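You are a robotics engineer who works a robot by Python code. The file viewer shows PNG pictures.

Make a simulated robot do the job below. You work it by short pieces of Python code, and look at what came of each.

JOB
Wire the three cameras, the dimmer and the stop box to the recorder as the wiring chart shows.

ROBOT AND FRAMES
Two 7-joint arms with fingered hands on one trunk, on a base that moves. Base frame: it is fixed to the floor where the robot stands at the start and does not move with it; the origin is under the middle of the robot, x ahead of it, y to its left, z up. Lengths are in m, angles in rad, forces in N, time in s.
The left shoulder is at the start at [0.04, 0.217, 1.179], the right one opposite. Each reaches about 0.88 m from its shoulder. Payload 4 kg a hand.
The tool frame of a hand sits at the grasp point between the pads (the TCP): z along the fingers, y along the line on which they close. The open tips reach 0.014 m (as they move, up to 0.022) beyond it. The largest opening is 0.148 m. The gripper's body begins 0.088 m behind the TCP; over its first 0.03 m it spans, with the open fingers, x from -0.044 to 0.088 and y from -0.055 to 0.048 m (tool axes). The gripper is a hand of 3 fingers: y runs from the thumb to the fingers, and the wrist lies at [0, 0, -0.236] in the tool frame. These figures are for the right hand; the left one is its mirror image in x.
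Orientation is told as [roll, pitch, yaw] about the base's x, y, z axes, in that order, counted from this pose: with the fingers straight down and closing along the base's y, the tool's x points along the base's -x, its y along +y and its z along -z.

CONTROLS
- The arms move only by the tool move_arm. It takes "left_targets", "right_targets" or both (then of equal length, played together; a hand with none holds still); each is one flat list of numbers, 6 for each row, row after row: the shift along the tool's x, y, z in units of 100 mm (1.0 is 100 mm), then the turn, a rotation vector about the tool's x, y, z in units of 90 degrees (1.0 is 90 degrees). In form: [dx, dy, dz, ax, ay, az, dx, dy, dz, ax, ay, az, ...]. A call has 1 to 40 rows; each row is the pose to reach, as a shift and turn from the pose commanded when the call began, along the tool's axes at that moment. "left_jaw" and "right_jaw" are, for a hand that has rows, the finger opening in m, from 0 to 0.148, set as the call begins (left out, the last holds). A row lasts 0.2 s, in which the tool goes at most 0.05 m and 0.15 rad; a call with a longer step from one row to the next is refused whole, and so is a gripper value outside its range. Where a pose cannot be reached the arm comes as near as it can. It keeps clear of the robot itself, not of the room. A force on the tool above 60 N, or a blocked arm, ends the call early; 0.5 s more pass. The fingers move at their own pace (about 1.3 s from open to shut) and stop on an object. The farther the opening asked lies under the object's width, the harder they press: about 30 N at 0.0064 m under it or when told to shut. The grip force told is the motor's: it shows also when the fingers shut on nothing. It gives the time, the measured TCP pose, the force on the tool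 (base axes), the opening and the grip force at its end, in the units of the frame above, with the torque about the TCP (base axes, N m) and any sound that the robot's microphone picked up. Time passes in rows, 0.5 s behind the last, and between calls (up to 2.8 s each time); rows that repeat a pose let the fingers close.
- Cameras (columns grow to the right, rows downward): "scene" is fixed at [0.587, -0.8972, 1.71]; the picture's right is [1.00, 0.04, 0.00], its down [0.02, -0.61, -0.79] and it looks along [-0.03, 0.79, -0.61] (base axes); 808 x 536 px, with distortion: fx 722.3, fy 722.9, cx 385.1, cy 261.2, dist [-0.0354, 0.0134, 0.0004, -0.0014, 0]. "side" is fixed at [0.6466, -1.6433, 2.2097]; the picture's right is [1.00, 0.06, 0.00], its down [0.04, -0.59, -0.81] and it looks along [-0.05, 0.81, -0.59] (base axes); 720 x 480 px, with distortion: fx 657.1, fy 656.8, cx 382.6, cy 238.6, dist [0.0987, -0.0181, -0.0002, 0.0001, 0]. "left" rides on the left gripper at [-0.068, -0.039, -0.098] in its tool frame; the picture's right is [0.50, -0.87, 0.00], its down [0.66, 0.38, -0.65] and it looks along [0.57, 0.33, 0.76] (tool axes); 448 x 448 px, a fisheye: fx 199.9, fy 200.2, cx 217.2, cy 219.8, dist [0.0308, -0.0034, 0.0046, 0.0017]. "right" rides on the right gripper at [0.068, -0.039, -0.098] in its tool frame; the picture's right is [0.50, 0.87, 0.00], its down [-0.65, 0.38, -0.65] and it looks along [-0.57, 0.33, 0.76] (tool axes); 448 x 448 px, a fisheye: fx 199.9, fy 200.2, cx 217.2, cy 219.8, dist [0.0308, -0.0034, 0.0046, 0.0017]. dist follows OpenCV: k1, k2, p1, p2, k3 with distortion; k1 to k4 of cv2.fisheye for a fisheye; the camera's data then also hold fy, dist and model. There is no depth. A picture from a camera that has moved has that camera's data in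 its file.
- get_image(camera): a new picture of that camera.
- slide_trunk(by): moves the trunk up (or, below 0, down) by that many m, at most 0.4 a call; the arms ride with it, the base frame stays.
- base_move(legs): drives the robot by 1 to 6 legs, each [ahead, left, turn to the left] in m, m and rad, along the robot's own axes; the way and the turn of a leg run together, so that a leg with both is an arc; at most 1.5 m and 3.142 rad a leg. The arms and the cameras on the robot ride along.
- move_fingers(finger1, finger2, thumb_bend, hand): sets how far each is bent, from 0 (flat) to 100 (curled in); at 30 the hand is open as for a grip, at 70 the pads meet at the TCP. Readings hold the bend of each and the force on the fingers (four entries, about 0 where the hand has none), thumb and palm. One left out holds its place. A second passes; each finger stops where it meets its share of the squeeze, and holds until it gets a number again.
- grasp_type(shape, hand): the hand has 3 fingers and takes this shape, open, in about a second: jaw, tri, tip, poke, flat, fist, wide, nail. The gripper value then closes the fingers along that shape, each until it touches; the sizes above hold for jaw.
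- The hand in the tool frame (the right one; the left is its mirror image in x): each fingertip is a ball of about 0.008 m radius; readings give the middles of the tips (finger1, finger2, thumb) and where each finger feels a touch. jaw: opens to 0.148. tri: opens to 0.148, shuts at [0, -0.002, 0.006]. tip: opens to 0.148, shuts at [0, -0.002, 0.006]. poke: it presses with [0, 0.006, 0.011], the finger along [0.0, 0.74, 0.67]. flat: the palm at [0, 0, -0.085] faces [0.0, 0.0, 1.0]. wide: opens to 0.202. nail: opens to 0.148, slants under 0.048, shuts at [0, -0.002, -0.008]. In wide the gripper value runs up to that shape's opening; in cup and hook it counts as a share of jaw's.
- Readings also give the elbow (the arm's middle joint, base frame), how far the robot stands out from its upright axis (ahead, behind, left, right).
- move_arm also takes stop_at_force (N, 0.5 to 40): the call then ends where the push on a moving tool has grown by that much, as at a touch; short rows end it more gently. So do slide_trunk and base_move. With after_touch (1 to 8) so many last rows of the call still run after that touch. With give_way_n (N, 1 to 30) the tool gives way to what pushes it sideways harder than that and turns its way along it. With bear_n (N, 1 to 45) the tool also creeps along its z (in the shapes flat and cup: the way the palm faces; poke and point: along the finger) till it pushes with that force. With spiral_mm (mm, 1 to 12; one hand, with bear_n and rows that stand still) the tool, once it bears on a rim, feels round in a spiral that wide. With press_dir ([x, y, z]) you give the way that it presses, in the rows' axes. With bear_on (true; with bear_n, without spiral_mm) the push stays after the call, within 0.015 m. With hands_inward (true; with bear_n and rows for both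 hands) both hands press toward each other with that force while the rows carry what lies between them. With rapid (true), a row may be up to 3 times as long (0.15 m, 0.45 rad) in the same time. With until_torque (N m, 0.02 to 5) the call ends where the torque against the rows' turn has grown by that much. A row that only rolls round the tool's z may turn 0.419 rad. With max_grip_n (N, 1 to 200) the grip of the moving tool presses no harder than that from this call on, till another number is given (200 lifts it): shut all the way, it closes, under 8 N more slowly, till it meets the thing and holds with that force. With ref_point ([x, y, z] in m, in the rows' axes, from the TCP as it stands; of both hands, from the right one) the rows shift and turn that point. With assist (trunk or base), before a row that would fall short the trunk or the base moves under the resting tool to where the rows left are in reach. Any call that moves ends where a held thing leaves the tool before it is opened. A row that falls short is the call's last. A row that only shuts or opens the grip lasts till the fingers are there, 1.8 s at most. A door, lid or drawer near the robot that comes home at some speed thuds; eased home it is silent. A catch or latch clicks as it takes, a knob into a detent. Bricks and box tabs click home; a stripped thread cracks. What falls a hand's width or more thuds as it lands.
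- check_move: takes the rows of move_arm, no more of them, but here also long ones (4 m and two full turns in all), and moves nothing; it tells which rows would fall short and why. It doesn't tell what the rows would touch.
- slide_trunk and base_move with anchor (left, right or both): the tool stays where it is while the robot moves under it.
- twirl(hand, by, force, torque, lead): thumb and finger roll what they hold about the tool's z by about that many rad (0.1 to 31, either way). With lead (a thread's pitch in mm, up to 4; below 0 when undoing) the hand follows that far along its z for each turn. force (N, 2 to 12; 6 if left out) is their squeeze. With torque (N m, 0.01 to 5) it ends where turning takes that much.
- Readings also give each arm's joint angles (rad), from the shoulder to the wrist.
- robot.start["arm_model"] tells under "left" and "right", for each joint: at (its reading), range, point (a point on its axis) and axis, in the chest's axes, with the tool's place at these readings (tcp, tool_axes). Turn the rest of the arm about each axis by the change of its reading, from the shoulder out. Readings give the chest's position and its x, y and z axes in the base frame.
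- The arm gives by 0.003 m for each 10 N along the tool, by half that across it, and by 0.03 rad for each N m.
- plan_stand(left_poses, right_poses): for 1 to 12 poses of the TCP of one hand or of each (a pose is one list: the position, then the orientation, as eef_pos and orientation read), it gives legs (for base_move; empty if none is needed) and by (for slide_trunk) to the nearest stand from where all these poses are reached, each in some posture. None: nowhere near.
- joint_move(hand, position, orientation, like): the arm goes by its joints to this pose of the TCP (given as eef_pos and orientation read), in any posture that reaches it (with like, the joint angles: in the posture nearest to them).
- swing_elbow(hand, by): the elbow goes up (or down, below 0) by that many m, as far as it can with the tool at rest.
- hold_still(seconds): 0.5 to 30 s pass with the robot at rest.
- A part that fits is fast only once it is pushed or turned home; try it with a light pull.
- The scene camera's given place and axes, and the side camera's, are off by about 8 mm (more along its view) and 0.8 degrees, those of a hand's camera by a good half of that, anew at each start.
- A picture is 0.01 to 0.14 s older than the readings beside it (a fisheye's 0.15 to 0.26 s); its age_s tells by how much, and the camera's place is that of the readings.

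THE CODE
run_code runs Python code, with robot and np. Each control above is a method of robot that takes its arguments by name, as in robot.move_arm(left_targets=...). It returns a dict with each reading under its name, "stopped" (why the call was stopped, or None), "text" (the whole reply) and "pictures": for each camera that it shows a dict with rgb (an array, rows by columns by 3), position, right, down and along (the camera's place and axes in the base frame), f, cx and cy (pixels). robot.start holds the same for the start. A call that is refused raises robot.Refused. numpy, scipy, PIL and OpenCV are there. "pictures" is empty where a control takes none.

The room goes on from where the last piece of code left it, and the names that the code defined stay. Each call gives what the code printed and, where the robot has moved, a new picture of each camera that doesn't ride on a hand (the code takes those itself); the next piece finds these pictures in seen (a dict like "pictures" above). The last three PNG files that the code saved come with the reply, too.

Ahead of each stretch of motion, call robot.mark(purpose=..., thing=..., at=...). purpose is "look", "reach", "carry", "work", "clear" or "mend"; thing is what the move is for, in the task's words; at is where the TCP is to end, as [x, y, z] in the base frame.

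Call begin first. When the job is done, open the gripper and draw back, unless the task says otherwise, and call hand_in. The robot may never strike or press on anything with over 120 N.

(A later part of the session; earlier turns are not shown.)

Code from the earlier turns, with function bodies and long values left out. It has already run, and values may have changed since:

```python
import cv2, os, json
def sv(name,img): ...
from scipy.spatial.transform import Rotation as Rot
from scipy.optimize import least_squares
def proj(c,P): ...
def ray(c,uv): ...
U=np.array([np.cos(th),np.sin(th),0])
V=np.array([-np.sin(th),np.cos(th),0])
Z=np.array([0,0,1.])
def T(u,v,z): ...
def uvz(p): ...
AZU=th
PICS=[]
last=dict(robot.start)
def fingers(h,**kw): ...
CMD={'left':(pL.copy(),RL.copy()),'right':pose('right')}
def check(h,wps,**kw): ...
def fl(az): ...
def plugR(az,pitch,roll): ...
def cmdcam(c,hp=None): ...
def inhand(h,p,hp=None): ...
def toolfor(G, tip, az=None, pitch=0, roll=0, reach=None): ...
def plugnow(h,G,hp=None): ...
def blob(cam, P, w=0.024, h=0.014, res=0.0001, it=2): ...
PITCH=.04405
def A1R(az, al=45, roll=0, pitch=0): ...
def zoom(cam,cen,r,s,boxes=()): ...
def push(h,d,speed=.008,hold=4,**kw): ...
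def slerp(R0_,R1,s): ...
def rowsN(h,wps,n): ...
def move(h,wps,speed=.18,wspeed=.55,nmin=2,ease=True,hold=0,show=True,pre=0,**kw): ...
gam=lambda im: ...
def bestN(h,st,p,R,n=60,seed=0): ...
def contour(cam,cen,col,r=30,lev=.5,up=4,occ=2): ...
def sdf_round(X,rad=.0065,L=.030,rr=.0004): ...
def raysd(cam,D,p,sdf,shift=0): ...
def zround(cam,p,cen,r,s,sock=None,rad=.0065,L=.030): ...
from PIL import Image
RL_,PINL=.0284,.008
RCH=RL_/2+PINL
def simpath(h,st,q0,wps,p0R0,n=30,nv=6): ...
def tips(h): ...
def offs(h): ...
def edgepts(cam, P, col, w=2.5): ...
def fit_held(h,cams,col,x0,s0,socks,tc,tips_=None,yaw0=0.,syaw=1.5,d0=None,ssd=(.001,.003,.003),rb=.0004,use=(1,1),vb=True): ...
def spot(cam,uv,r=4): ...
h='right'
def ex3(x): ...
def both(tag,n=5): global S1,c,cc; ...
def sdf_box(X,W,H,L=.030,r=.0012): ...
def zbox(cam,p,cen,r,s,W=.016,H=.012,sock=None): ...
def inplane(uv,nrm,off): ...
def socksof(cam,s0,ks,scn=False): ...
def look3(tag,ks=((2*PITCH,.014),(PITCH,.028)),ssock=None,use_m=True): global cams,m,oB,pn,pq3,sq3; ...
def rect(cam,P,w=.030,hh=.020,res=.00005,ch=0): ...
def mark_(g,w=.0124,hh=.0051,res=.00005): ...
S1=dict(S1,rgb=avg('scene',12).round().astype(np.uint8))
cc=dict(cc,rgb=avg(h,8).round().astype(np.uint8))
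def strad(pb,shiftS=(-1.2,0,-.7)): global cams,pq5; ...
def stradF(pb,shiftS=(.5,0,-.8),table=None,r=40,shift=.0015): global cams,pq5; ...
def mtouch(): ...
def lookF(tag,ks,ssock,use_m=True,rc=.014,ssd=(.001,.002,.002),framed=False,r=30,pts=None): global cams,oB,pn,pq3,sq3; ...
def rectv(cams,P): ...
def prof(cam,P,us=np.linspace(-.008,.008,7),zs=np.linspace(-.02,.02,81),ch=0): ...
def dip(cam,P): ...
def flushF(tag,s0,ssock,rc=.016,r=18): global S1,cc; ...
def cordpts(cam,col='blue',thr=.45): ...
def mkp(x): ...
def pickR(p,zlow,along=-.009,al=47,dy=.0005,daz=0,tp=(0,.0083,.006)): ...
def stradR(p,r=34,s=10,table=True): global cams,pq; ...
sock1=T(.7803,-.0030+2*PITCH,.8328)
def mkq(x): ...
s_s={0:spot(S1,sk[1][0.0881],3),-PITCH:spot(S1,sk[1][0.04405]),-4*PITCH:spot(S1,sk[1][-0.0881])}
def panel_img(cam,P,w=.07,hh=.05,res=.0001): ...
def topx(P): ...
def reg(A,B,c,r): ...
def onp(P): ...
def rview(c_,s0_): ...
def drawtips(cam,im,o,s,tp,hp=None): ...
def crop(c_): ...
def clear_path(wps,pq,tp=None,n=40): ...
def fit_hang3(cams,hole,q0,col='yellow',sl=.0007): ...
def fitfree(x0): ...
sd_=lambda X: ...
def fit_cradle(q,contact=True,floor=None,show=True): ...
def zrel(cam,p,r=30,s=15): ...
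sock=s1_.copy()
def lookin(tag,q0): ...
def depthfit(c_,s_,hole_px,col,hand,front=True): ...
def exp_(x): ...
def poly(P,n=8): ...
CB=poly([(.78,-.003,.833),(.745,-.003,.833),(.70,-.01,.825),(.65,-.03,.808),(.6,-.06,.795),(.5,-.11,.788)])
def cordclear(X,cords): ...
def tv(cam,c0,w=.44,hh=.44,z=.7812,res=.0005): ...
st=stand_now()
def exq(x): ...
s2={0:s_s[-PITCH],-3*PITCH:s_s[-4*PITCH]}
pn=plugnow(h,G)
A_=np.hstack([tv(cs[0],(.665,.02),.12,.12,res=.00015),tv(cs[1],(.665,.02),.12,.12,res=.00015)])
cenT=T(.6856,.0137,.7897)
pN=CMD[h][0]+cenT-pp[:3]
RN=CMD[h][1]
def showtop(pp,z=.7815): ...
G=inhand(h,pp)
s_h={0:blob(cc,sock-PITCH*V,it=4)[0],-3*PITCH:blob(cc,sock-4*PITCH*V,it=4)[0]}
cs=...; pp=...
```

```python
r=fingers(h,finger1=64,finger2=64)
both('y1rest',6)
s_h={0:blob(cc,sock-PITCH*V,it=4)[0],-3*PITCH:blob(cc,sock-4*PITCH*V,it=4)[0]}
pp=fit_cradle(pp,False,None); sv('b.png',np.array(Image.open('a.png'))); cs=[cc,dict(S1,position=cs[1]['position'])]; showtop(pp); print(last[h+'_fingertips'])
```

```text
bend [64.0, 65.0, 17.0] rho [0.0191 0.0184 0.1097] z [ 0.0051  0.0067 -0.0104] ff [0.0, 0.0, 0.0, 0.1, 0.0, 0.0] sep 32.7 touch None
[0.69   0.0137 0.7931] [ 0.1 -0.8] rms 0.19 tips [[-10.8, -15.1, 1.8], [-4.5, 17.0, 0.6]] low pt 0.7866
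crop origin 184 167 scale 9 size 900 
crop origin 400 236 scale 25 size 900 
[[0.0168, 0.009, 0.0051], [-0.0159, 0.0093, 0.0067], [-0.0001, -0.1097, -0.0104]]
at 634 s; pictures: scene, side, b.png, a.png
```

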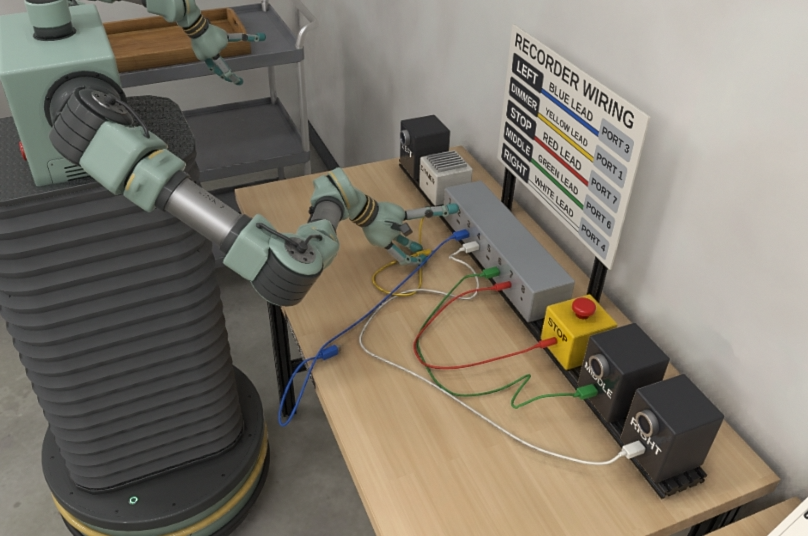

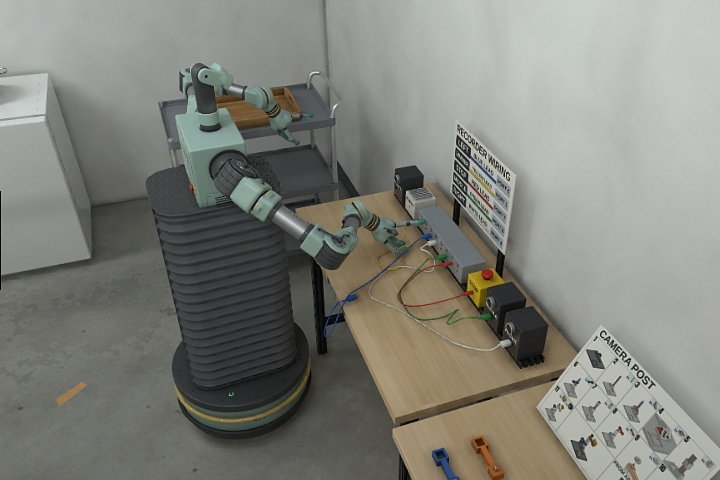

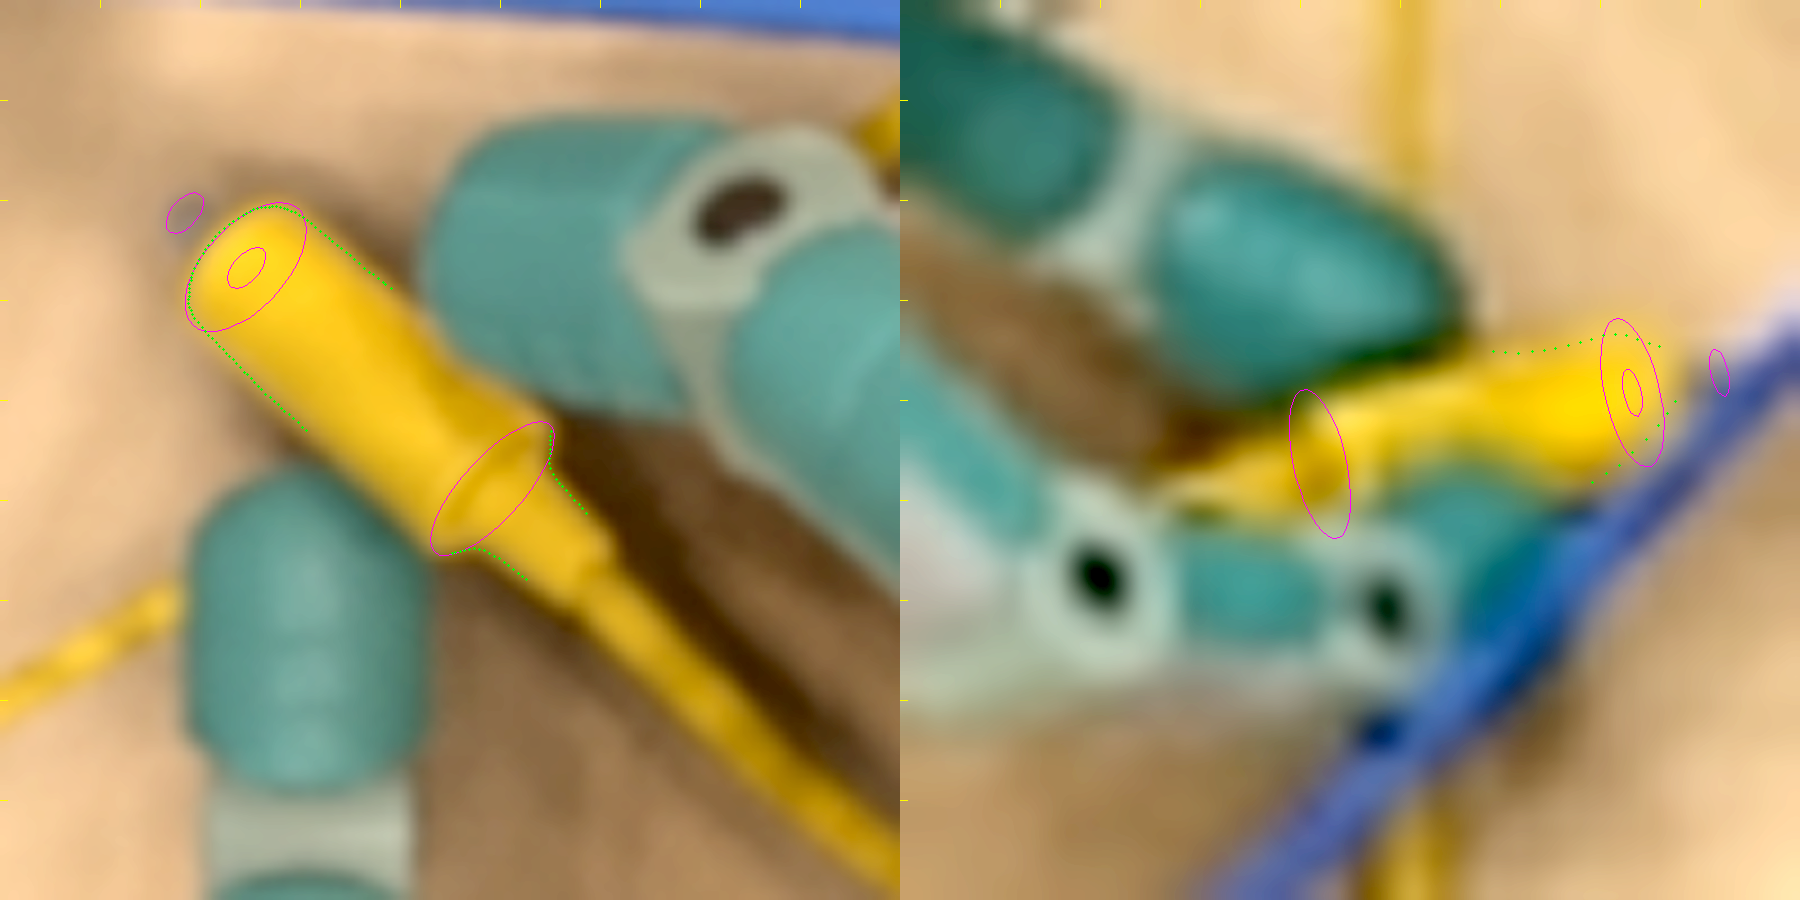

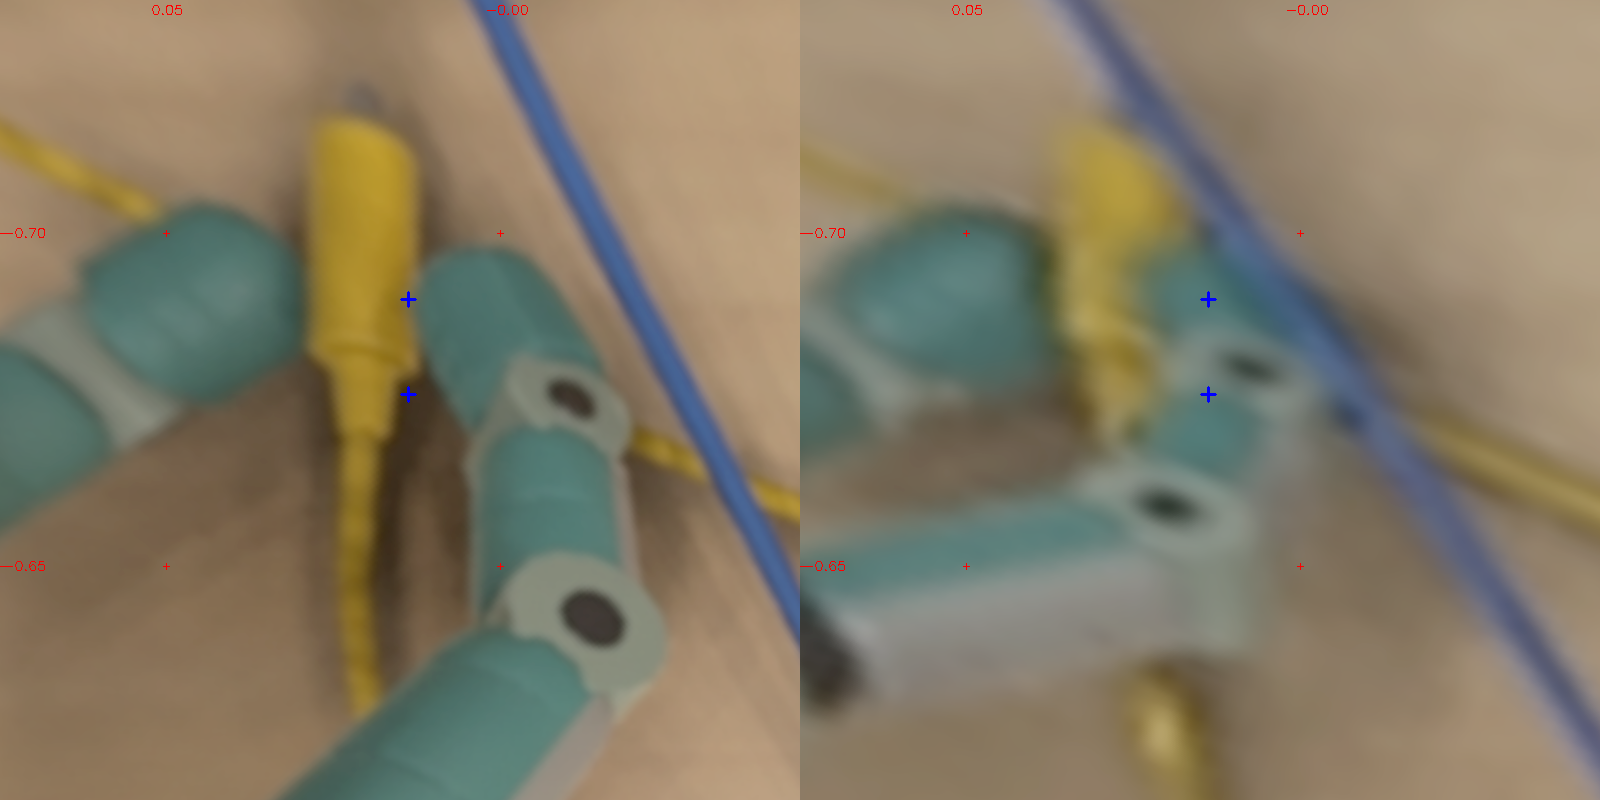

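```python
pt,Rt=CMD[h]; tm=pt+Rt@np.array([0,.0092,.0059]); f_,l_=fl(pp[3])
Rn=A1R(-4,47.5,0); Pn=pp[:3]-f_*.0238; Pn[2]=tm[2]-.0005; pN=Pn-Rn@np.array([0,.0092,.0059]); print(uvz(Pn),uvz(tm))
robot.mark(purpose='reach',thing='strain relief of the yellow plug for the dimmer',at=[float(a) for a in pN])
cc_prev=cc; pp_prev=pp.copy()
r=move(h,[(pN,Rn)],speed=.018,hold=2,max_grip_n=14); tips(h)
both('y1rel',8)
pp=fit_cradle(pp,False,None); sv('b.png',np.array(Image.open('a.png'))); cs=[cc,dict(S1,position=cs[1]['position'])]; showtop(pp); print(last[h+'_fingertips'])
```

```text
[0.6662 0.0137 0.7939] [0.6824 0.0151 0.7944]
t 636.6 right uvz [0.6689 0.015  0.8042] F [ 0.6  0.2 -0.8] w 0.1053 gf 0.1 q [ 0.85  0.8  -1.28  1.89  0.64 -1.43 -1.39]
  rows 7 err mm [ 0.8  1.4 -0.4] rot [0.002 0.002 0.001]
bend [64.0, 64.0, 14.0] rho [0.0191 0.0196 0.1091] z [ 0.0051  0.0058 -0.0105] ff [0.0, 0.0, 0.0, 0.1, 0.1, 0.0] sep 34.2 touch None
[0.6894 0.0147 0.7928] [ 0.7 -1.5] rms 0.25 tips [[-25.0, -17.4, 1.1], [-21.8, 16.6, 0.6]] low pt 0.7861
crop origin 168 155 scale 9 size 900 
crop origin 400 236 scale 25 size 900 
[[0.0168, 0.009, 0.0051], [-0.0174, 0.0091, 0.0058], [0.0, -0.1091, -0.0105]]
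at 637 s; pictures: scene, side, b.png, a.png
```

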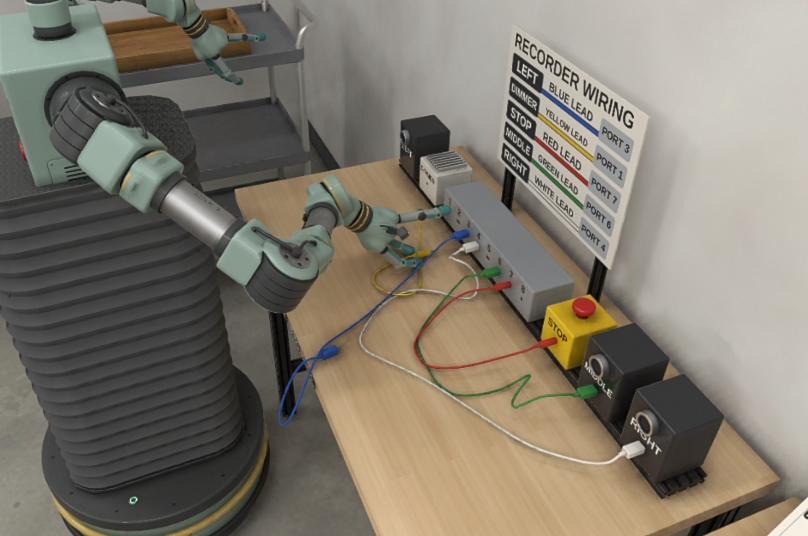

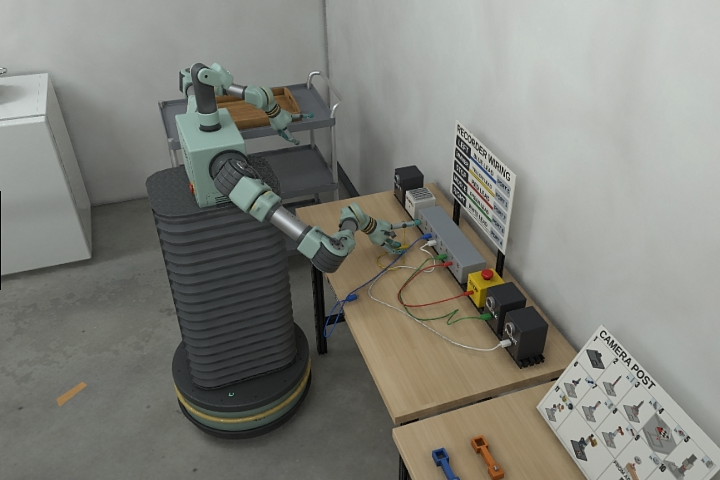

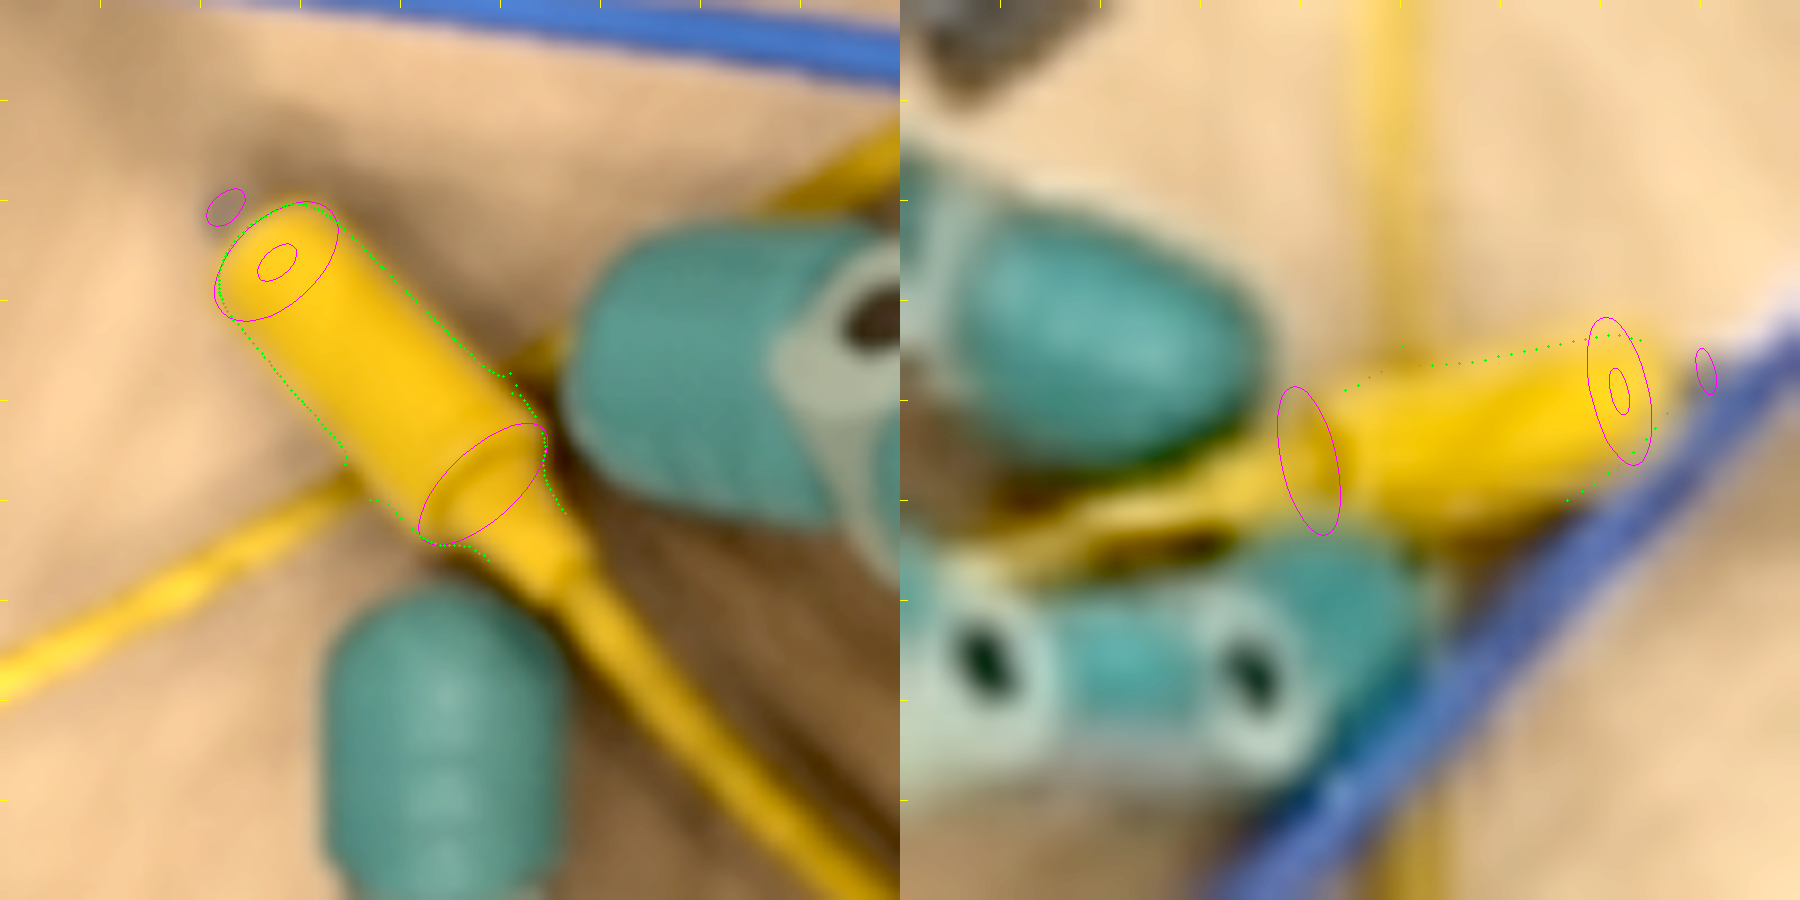

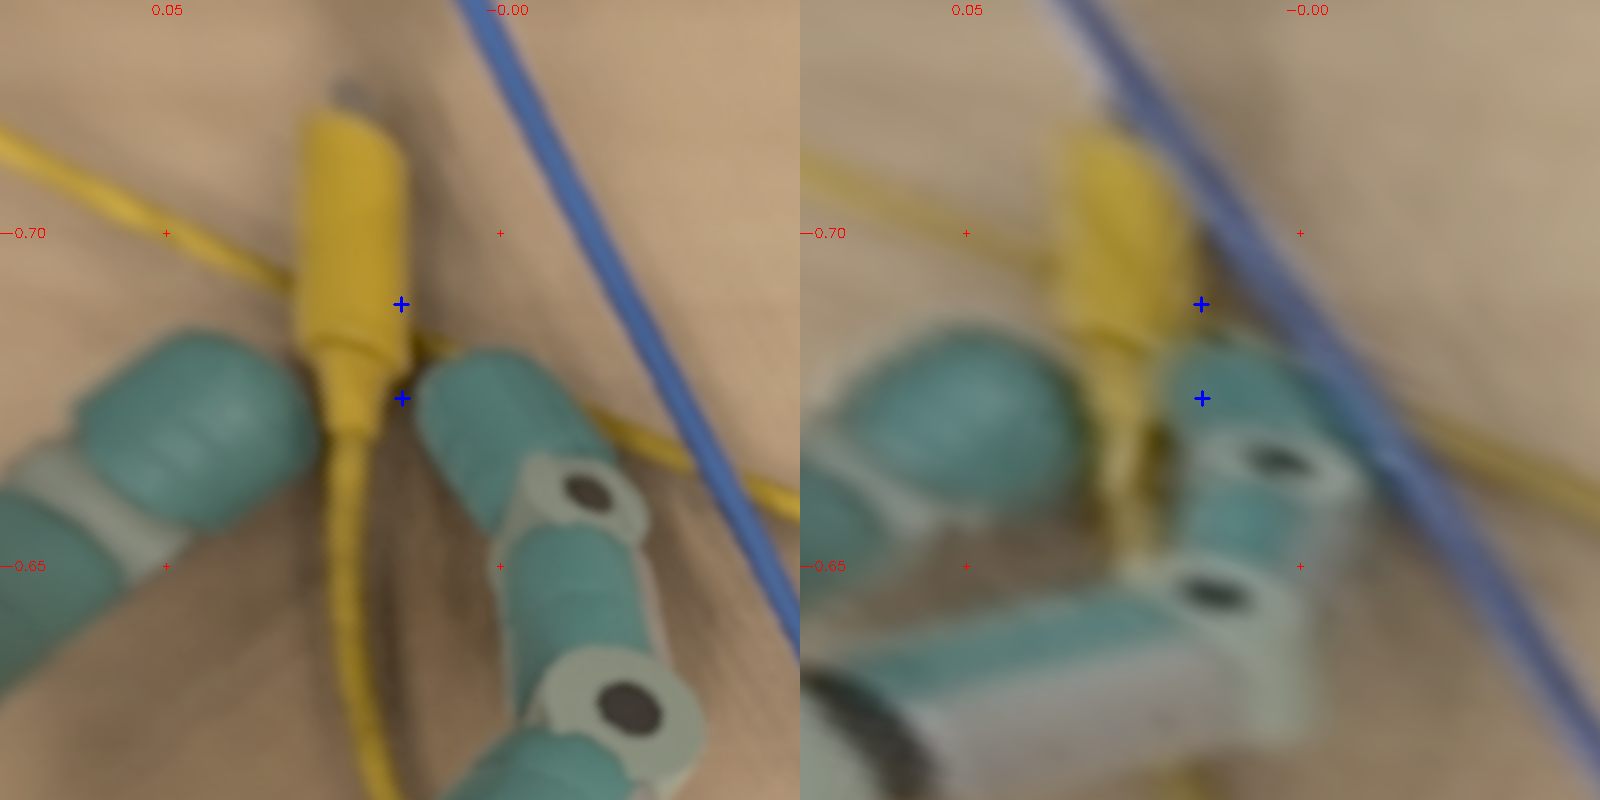

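```python
def fit_multi(cams,q,bias=True,xmin=-.021,mask=None):
    Ps=[edgepts(c_,contour(c_,q[:3],'yellow',r=45,lev=.35,occ=3),'yellow',2.5) for c_ in cams]; Ds=[ray(c_,P) for c_,P in zip(cams,Ps)]; sd_=lambda X:sdf_round(X,.0063,RL_); q=np.r_[q[:5],0]
    for g in (.003,.0012,.0006):
        S=[]
        for c_,D in zip(cams,Ds):
            d,x=raysd(c_,D,np.r_[q[:5],0],sd_,0); S.append((np.abs(d-q[5])<g)&(x>xmin))
        f=lambda q:np.concatenate([(raysd(c_,D[s],np.r_[q[:5],0],sd_,0)[0]-q[5])/.0005 for c_,D,s in zip(cams,Ds,S)]+[[q[5]/(.0005 if bias else 1e-6)]])
        so=least_squares(f,q,x_scale=[.001]*3+[.05]*2+[.001],loss='soft_l1'); q=so.x
    print(uvz(q[:3]),np.degrees(q[3:5]-[AZU,0]).round(1),'bias %.2f'%(q[5]*1e3),'rms %.2f'%np.sqrt(np.mean(so.fun**2)),[int(s.sum()) for s in S],'sdz %.1f'%(np.sqrt(np.linalg.inv(so.jac.T@so.jac)[2,2])*1e3)); return np.r_[q[:5],0]
for b in (True,False):
    fit_multi([cc],pp,b); fit_multi([cc_prev],pp,b); fit_multi([cc,cc_prev],pp,b)
    c_=cmdcam([p_ for p_ in PICS if p_['tag']=='y1set2'][-1]); print('held',end=' '); fit_multi([c_],np.r_[T(.6937,.0125,.7905),AZU-.11,-.09],b)
    c_=cmdcam([p_ for p_ in PICS if p_['tag']=='y2p1n'][-1]); print('y2 cradle',end=' '); fit_multi([c_],np.r_[T(.742,.0769,.788),AZU+.21,-.17],b)
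```

```text
[ 0.6235 -0.0495  0.8952] [ 39.6 -48.3] bias -6.28 rms 0.60 [441] sdz 1.1
[0.688  0.0118 0.7967] [ 0.9 -2.2] bias -0.24 rms 0.39 [132] sdz 1.2
[0.6844 0.009  0.8018] [ 1.9 -3.8] bias -0.57 rms 0.62 [160, 133] sdz 1.0
held [0.6902 0.0095 0.796 ] [-4.6 -7.5] bias -0.14 rms 0.38 [96] sdz 1.9
y2 cradle [0.7401 0.0741 0.7915] [ 12.3 -10. ] bias -0.28 rms 0.20 [149] sdz 2.3
[0.6887 0.0141 0.7938] [ 1.7 -2.9] bias -0.00 rms 0.52 [175] sdz 0.7
[0.6895 0.0132 0.7941] [ 1.3 -2.8] bias -0.00 rms 0.42 [128] sdz 0.7
[0.6887 0.0131 0.7947] [ 1.7 -4.3] bias -0.00 rms 0.64 [133, 111] sdz 0.5
held [0.6926 0.0107 0.7933] [ -0.8 -12.4] bias -0.00 rms 0.23 [87] sdz 1.5
y2 cradle [0.7422 0.0772 0.7876] [11.9 -9.4] bias -0.00 rms 0.26 [149] sdz 0.8
at 637 s; pictures: none, as the robot has not moved
```

```python
pt,Rt=CMD[h]; tp_=np.array([0,.009,.0055]); tm=pt+Rt@tp_; Rn=A1R(-1,47.5,0)
r=move(h,[(tm+T(0,.0006,-.003)-Rn@tp_,Rn)],speed=.01,hold=1)
r=fingers(h,finger1=71,finger2=71); offs(h)
both('y1pinch2',8)
pp=fit_cradle(pp,False,None)
```

```text
t 637.7 right uvz [0.6687 0.0145 0.8007] F [ 0.  -0.2 -0.4] w 0.1053 gf 0.1 q [ 0.86  0.82 -1.3   1.89  0.62 -1.36 -1.44]
  rows 3 err mm [ 0.7  0.2 -0.9] rot [-0.003  0.002 -0.003]
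bend [69.0, 69.0, 13.0] rho [0.0104 0.0092 0.1091] z [ 0.0053  0.0063 -0.0105] ff [5.7, 5.3, 0.1, 0.0, 0.1, 0.0] sep 18.1 touch [[0.0029, 0.0047, 0.0066], [-0.003, 0.0025, 0.0062], None]
tips [[9.8, 3.4, 5.3], [-8.3, 4.0, 6.3]] touch-centre [-0.8 -0.1  0.6] below axis 0.3 F [-0.6  1.1 -0.3]
[0.6967 0.0166 0.7887] [ 1.9 -7. ] rms 0.12 tips [[-28.2, -11.2, 3.4], [-26.9, 6.8, 2.4]] low pt 0.7807
crop origin 162 148 scale 9 size 900 
crop origin 402 236 scale 25 size 900
at 639 s; pictures: scene, side, a.png
```

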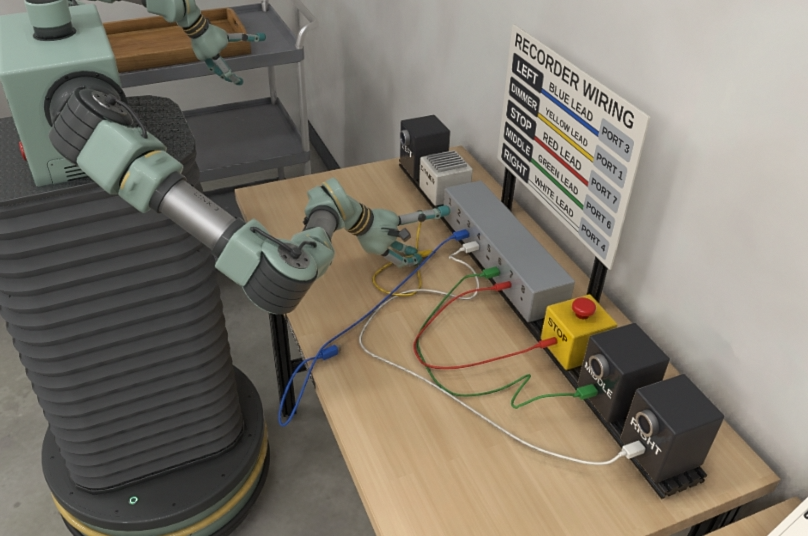

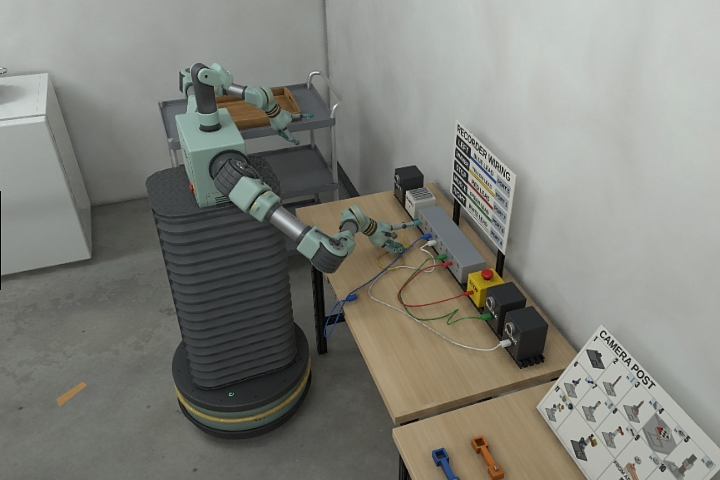

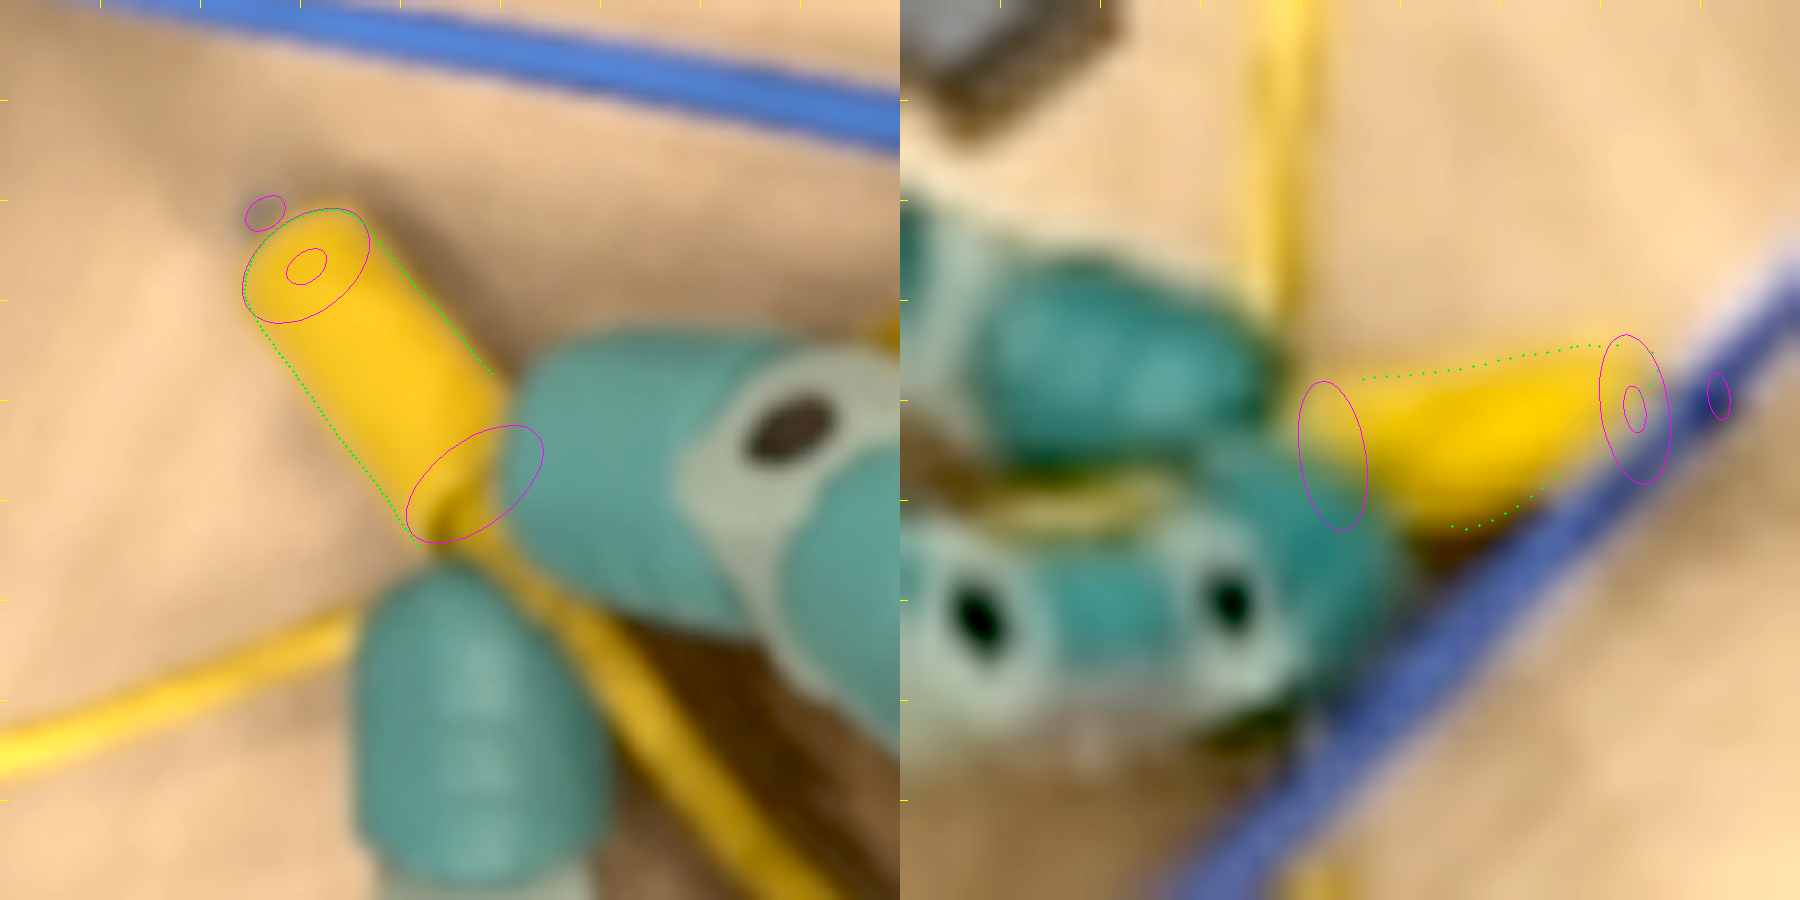

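```python
pt,Rt=CMD[h]; tm=pt+Rt@np.array(last[h+'_fingertips'])[:2].mean(0); x0=np.r_[tm+.023*U-.002*Z,AZU+.02,-.08]
pp,_,cs_=fit_held(h,[cc],'yellow',x0,x0[:3],None,last['right_touch'][:2],syaw=8,d0=.0003)
Rp=plugR(*pp[3:]); print('tips',[((pt+Rt@np.array(t)-pp[:3])@Rp*1e3).round(1) for t in last[h+'_fingertips'][:2]])
sv('a.png',zround(cs_[0],pp,pp[:3],45,9,rad=.0063,L=RL_))
G=inhand(h,pp); sockD=T(.7803,.1995,.8330)
for rl in (-22,-12,0):
    pE,RE=toolfor(G,sockD-.013*U+.001*Z,roll=np.radians(rl),pitch=np.radians(1),reach=RCH); print(rl,uvz(pE),uvz(RE[:,2]),'thumb',uvz(pE+RE@np.array(last[h+'_fingertips'][2])),bestN(h,st,pE,RE))
```

```text
centre [0.694  0.0145 0.792 ] az 1.1 pitch -5.7 edge bias [-0.13  0.  ] pts [131] rms 0.08 shift [] last res [ 0.  -0.1 -0.3]
tip-sock [23.2  1.4 -3.2] sd [1.5 3.3 3.6] sock [0.6928 0.0135 0.793 ]
tips [array([-24.9,  -9.5,   1. ]), array([-23.8,   8.6,   0. ])]
crop origin 160 144 scale 9 size 810 
-22 [0.7183 0.2024 0.8395] [ 0.81   -0.2494 -0.5308] thumb [0.7736 0.2353 0.9282] {1: (0.53, [0.81, 0.13, -1.11, 1.47, 2.33, 1.87, 0.3]), -1: (0.6, [1.09, 0.2, -1.55, 1.47, 0.71, -1.9, -1.28])}
-12 [0.7183 0.2013 0.8399] [ 0.8106 -0.151  -0.5658] thumb [0.7735 0.2184 0.933 ] {1: (0.47, [0.73, 0.14, -0.95, 1.54, 2.39, 1.75, 0.34]), -1: (0.67, [1.12, 0.26, -1.57, 1.54, 0.71, -1.76, -1.19])}
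0 [0.7183 0.1998 0.8401] [ 0.8109 -0.0272 -0.5845] thumb [0.7735 0.1974 0.9348] {1: (0.29, [0.73, 0.22, -0.94, 1.61, 2.57, 1.62, 0.55]), -1: (0.75, [1.12, 0.35, -1.56, 1.61, 0.65, -1.59, -1.12])}
at 639 s; pictures: a.png
```

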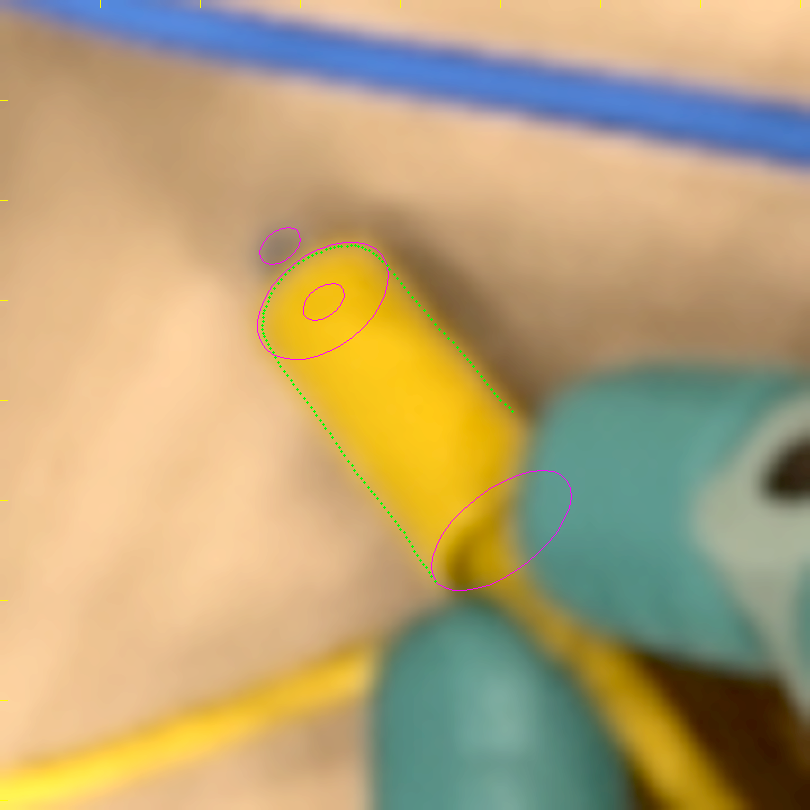

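```python
pE,RE=toolfor(G,sockD-.015*U+.003*Z,roll=np.radians(-22),pitch=np.radians(2),reach=RCH); p0,R0c=CMD[h]
wps=[(T(.655,.022,.825),slerp(R0c,RE,.15)),(T(.648,.09,.838),slerp(R0c,RE,.5)),(T(.678,.172,.841),slerp(R0c,RE,.9)),(pE,RE)]
X,L_=rowsN(h,wps,24); CY=poly([(.78,.084,.833),(.752,.084,.833),(.73,.08,.828),(.705,.06,.808),(.685,.03,.79),(.668,0,.783)]); print(cordclear(X,[CY,CB]).T)
print([round(np.linalg.norm(CY-tipof_,axis=1).min()*1e3) for tipof_ in [plugnow(h,G,(p0+R0c@x[:3]/10,R0c@Rot.from_rotvec(x[3:]*np.pi/2).as_matrix()))[:3]+.02*U for x in X]])
simpath(h,st,last[h+'_joint angles'],wps,CMD[h]); print(check(h,wps,speed=.08)[:40])
```

```text
[[  6.  14.  22.  27.  31.  35.  40.  45.  49.  52.  56.  59.  63.  67.  72.  76.  79.  82.  85.  86.  86.  87.  87.  88.]
 [  7.   8.  13.  18.  24.  33.  43.  55.  67.  79.  89.  99. 109. 118. 126. 134. 142. 148. 154. 158. 161. 164. 166. 167.]
 [  9.  16.  22.  26.  29.  31.  32.  34.  34.  35.  35.  35.  34.  34.  33.  33.  33.  33.  33.  32.  32.  32.  31.  31.]]
[30, 29, 29, 29, 27, 25, 23, 21, 24, 29, 36, 42, 49, 57, 66, 75, 83, 90, 96, 100, 105, 109, 113, 116]
  end [ 0.98  0.19 -1.4   1.51  0.6  -1.96 -1.36] sign [-1 -1 -1 -1 -1 -1] step 0.03 min|q6| [1.37 1.37 1.37 1.37 1.37 1.37] margin [0.5  0.49 0.5  0.5  0.5  0.5 ] err 0.0000 T 1.6
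every row is in reach
right fingertips a
at 639 s; pictures: scene, side
```

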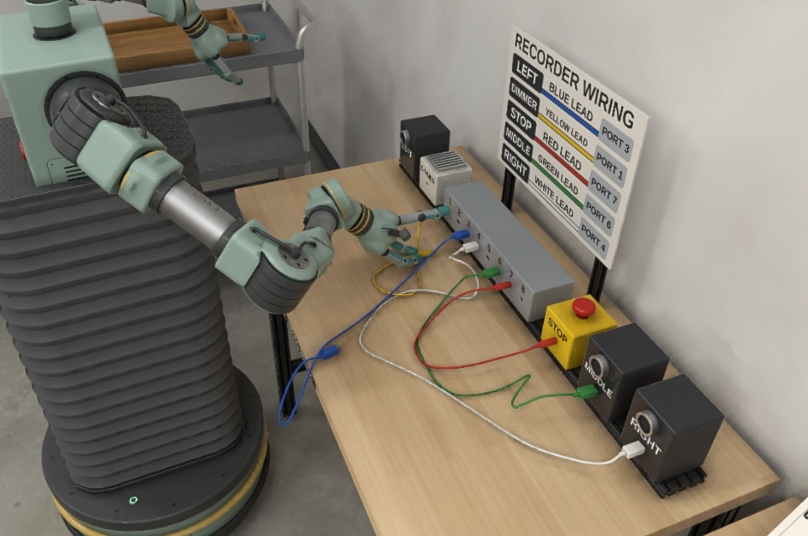

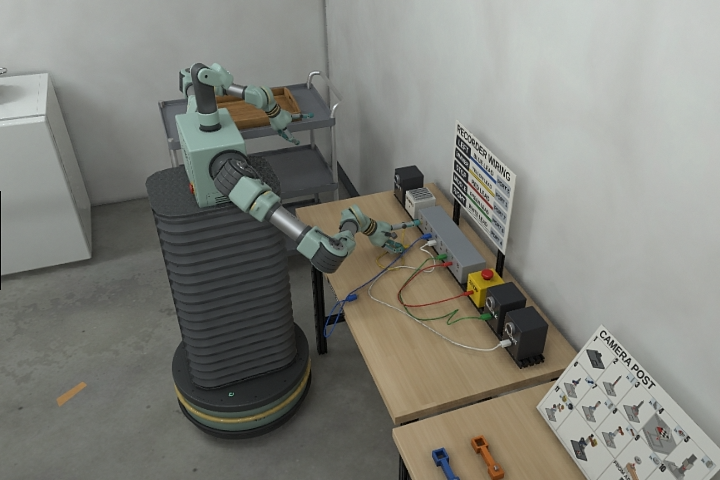

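```python
S_dim=S1; pxD=spot(S1,proj(S1,sockD)[0]+(s_s[0]-proj(S1,sock1)[0]),3); print(pxD,proj(S1,sockD))
robot.mark(purpose='carry',thing='yellow plug to the dimmer',at=[float(a) for a in pE])
r=move(h,wps,speed=.075,wspeed=.4,hold=2); tips(h); offs(h)
both('y1dim',8); sv('a.png',cv2.resize(cc['rgb'],None,fx=2,fy=2,interpolation=cv2.INTER_CUBIC)); sv('b.png',gam(zoom(S1,T(.58,-.03,.78),120,4)))
```

```text
[426.5858 183.0296] [[426.9344 182.4894]]
t 642.9 right uvz [0.7161 0.2023 0.8408] F [-0.8 -0.8 -0.2] w 0.1007 gf 6.5 q [ 0.98  0.2  -1.41  1.52  0.61 -1.96 -1.35]
  rows 18 err mm [-0.1 -0.1  0.2] rot [-0.002 -0.     0.003]
bend [68.0, 68.0, 14.0] rho [0.0103 0.0101 0.1091] z [ 0.0069  0.0076 -0.0105] ff [6.6, 6.3, 0.1, 0.0, 0.0, 0.0] sep 17.3 touch [[0.0043, 0.006, 0.0078], [-0.0029, 0.0054, 0.0078], None]
tips [[9.1, 4.9, 6.9], [-8.1, 6.1, 7.6]] touch-centre [0.2 0.2 0.6] below axis 0.5 F [-0.8 -0.8 -0.2]
crop origin 261 162 scale 4 size 960
at 643 s; pictures: scene, side, a.png, b.png
```

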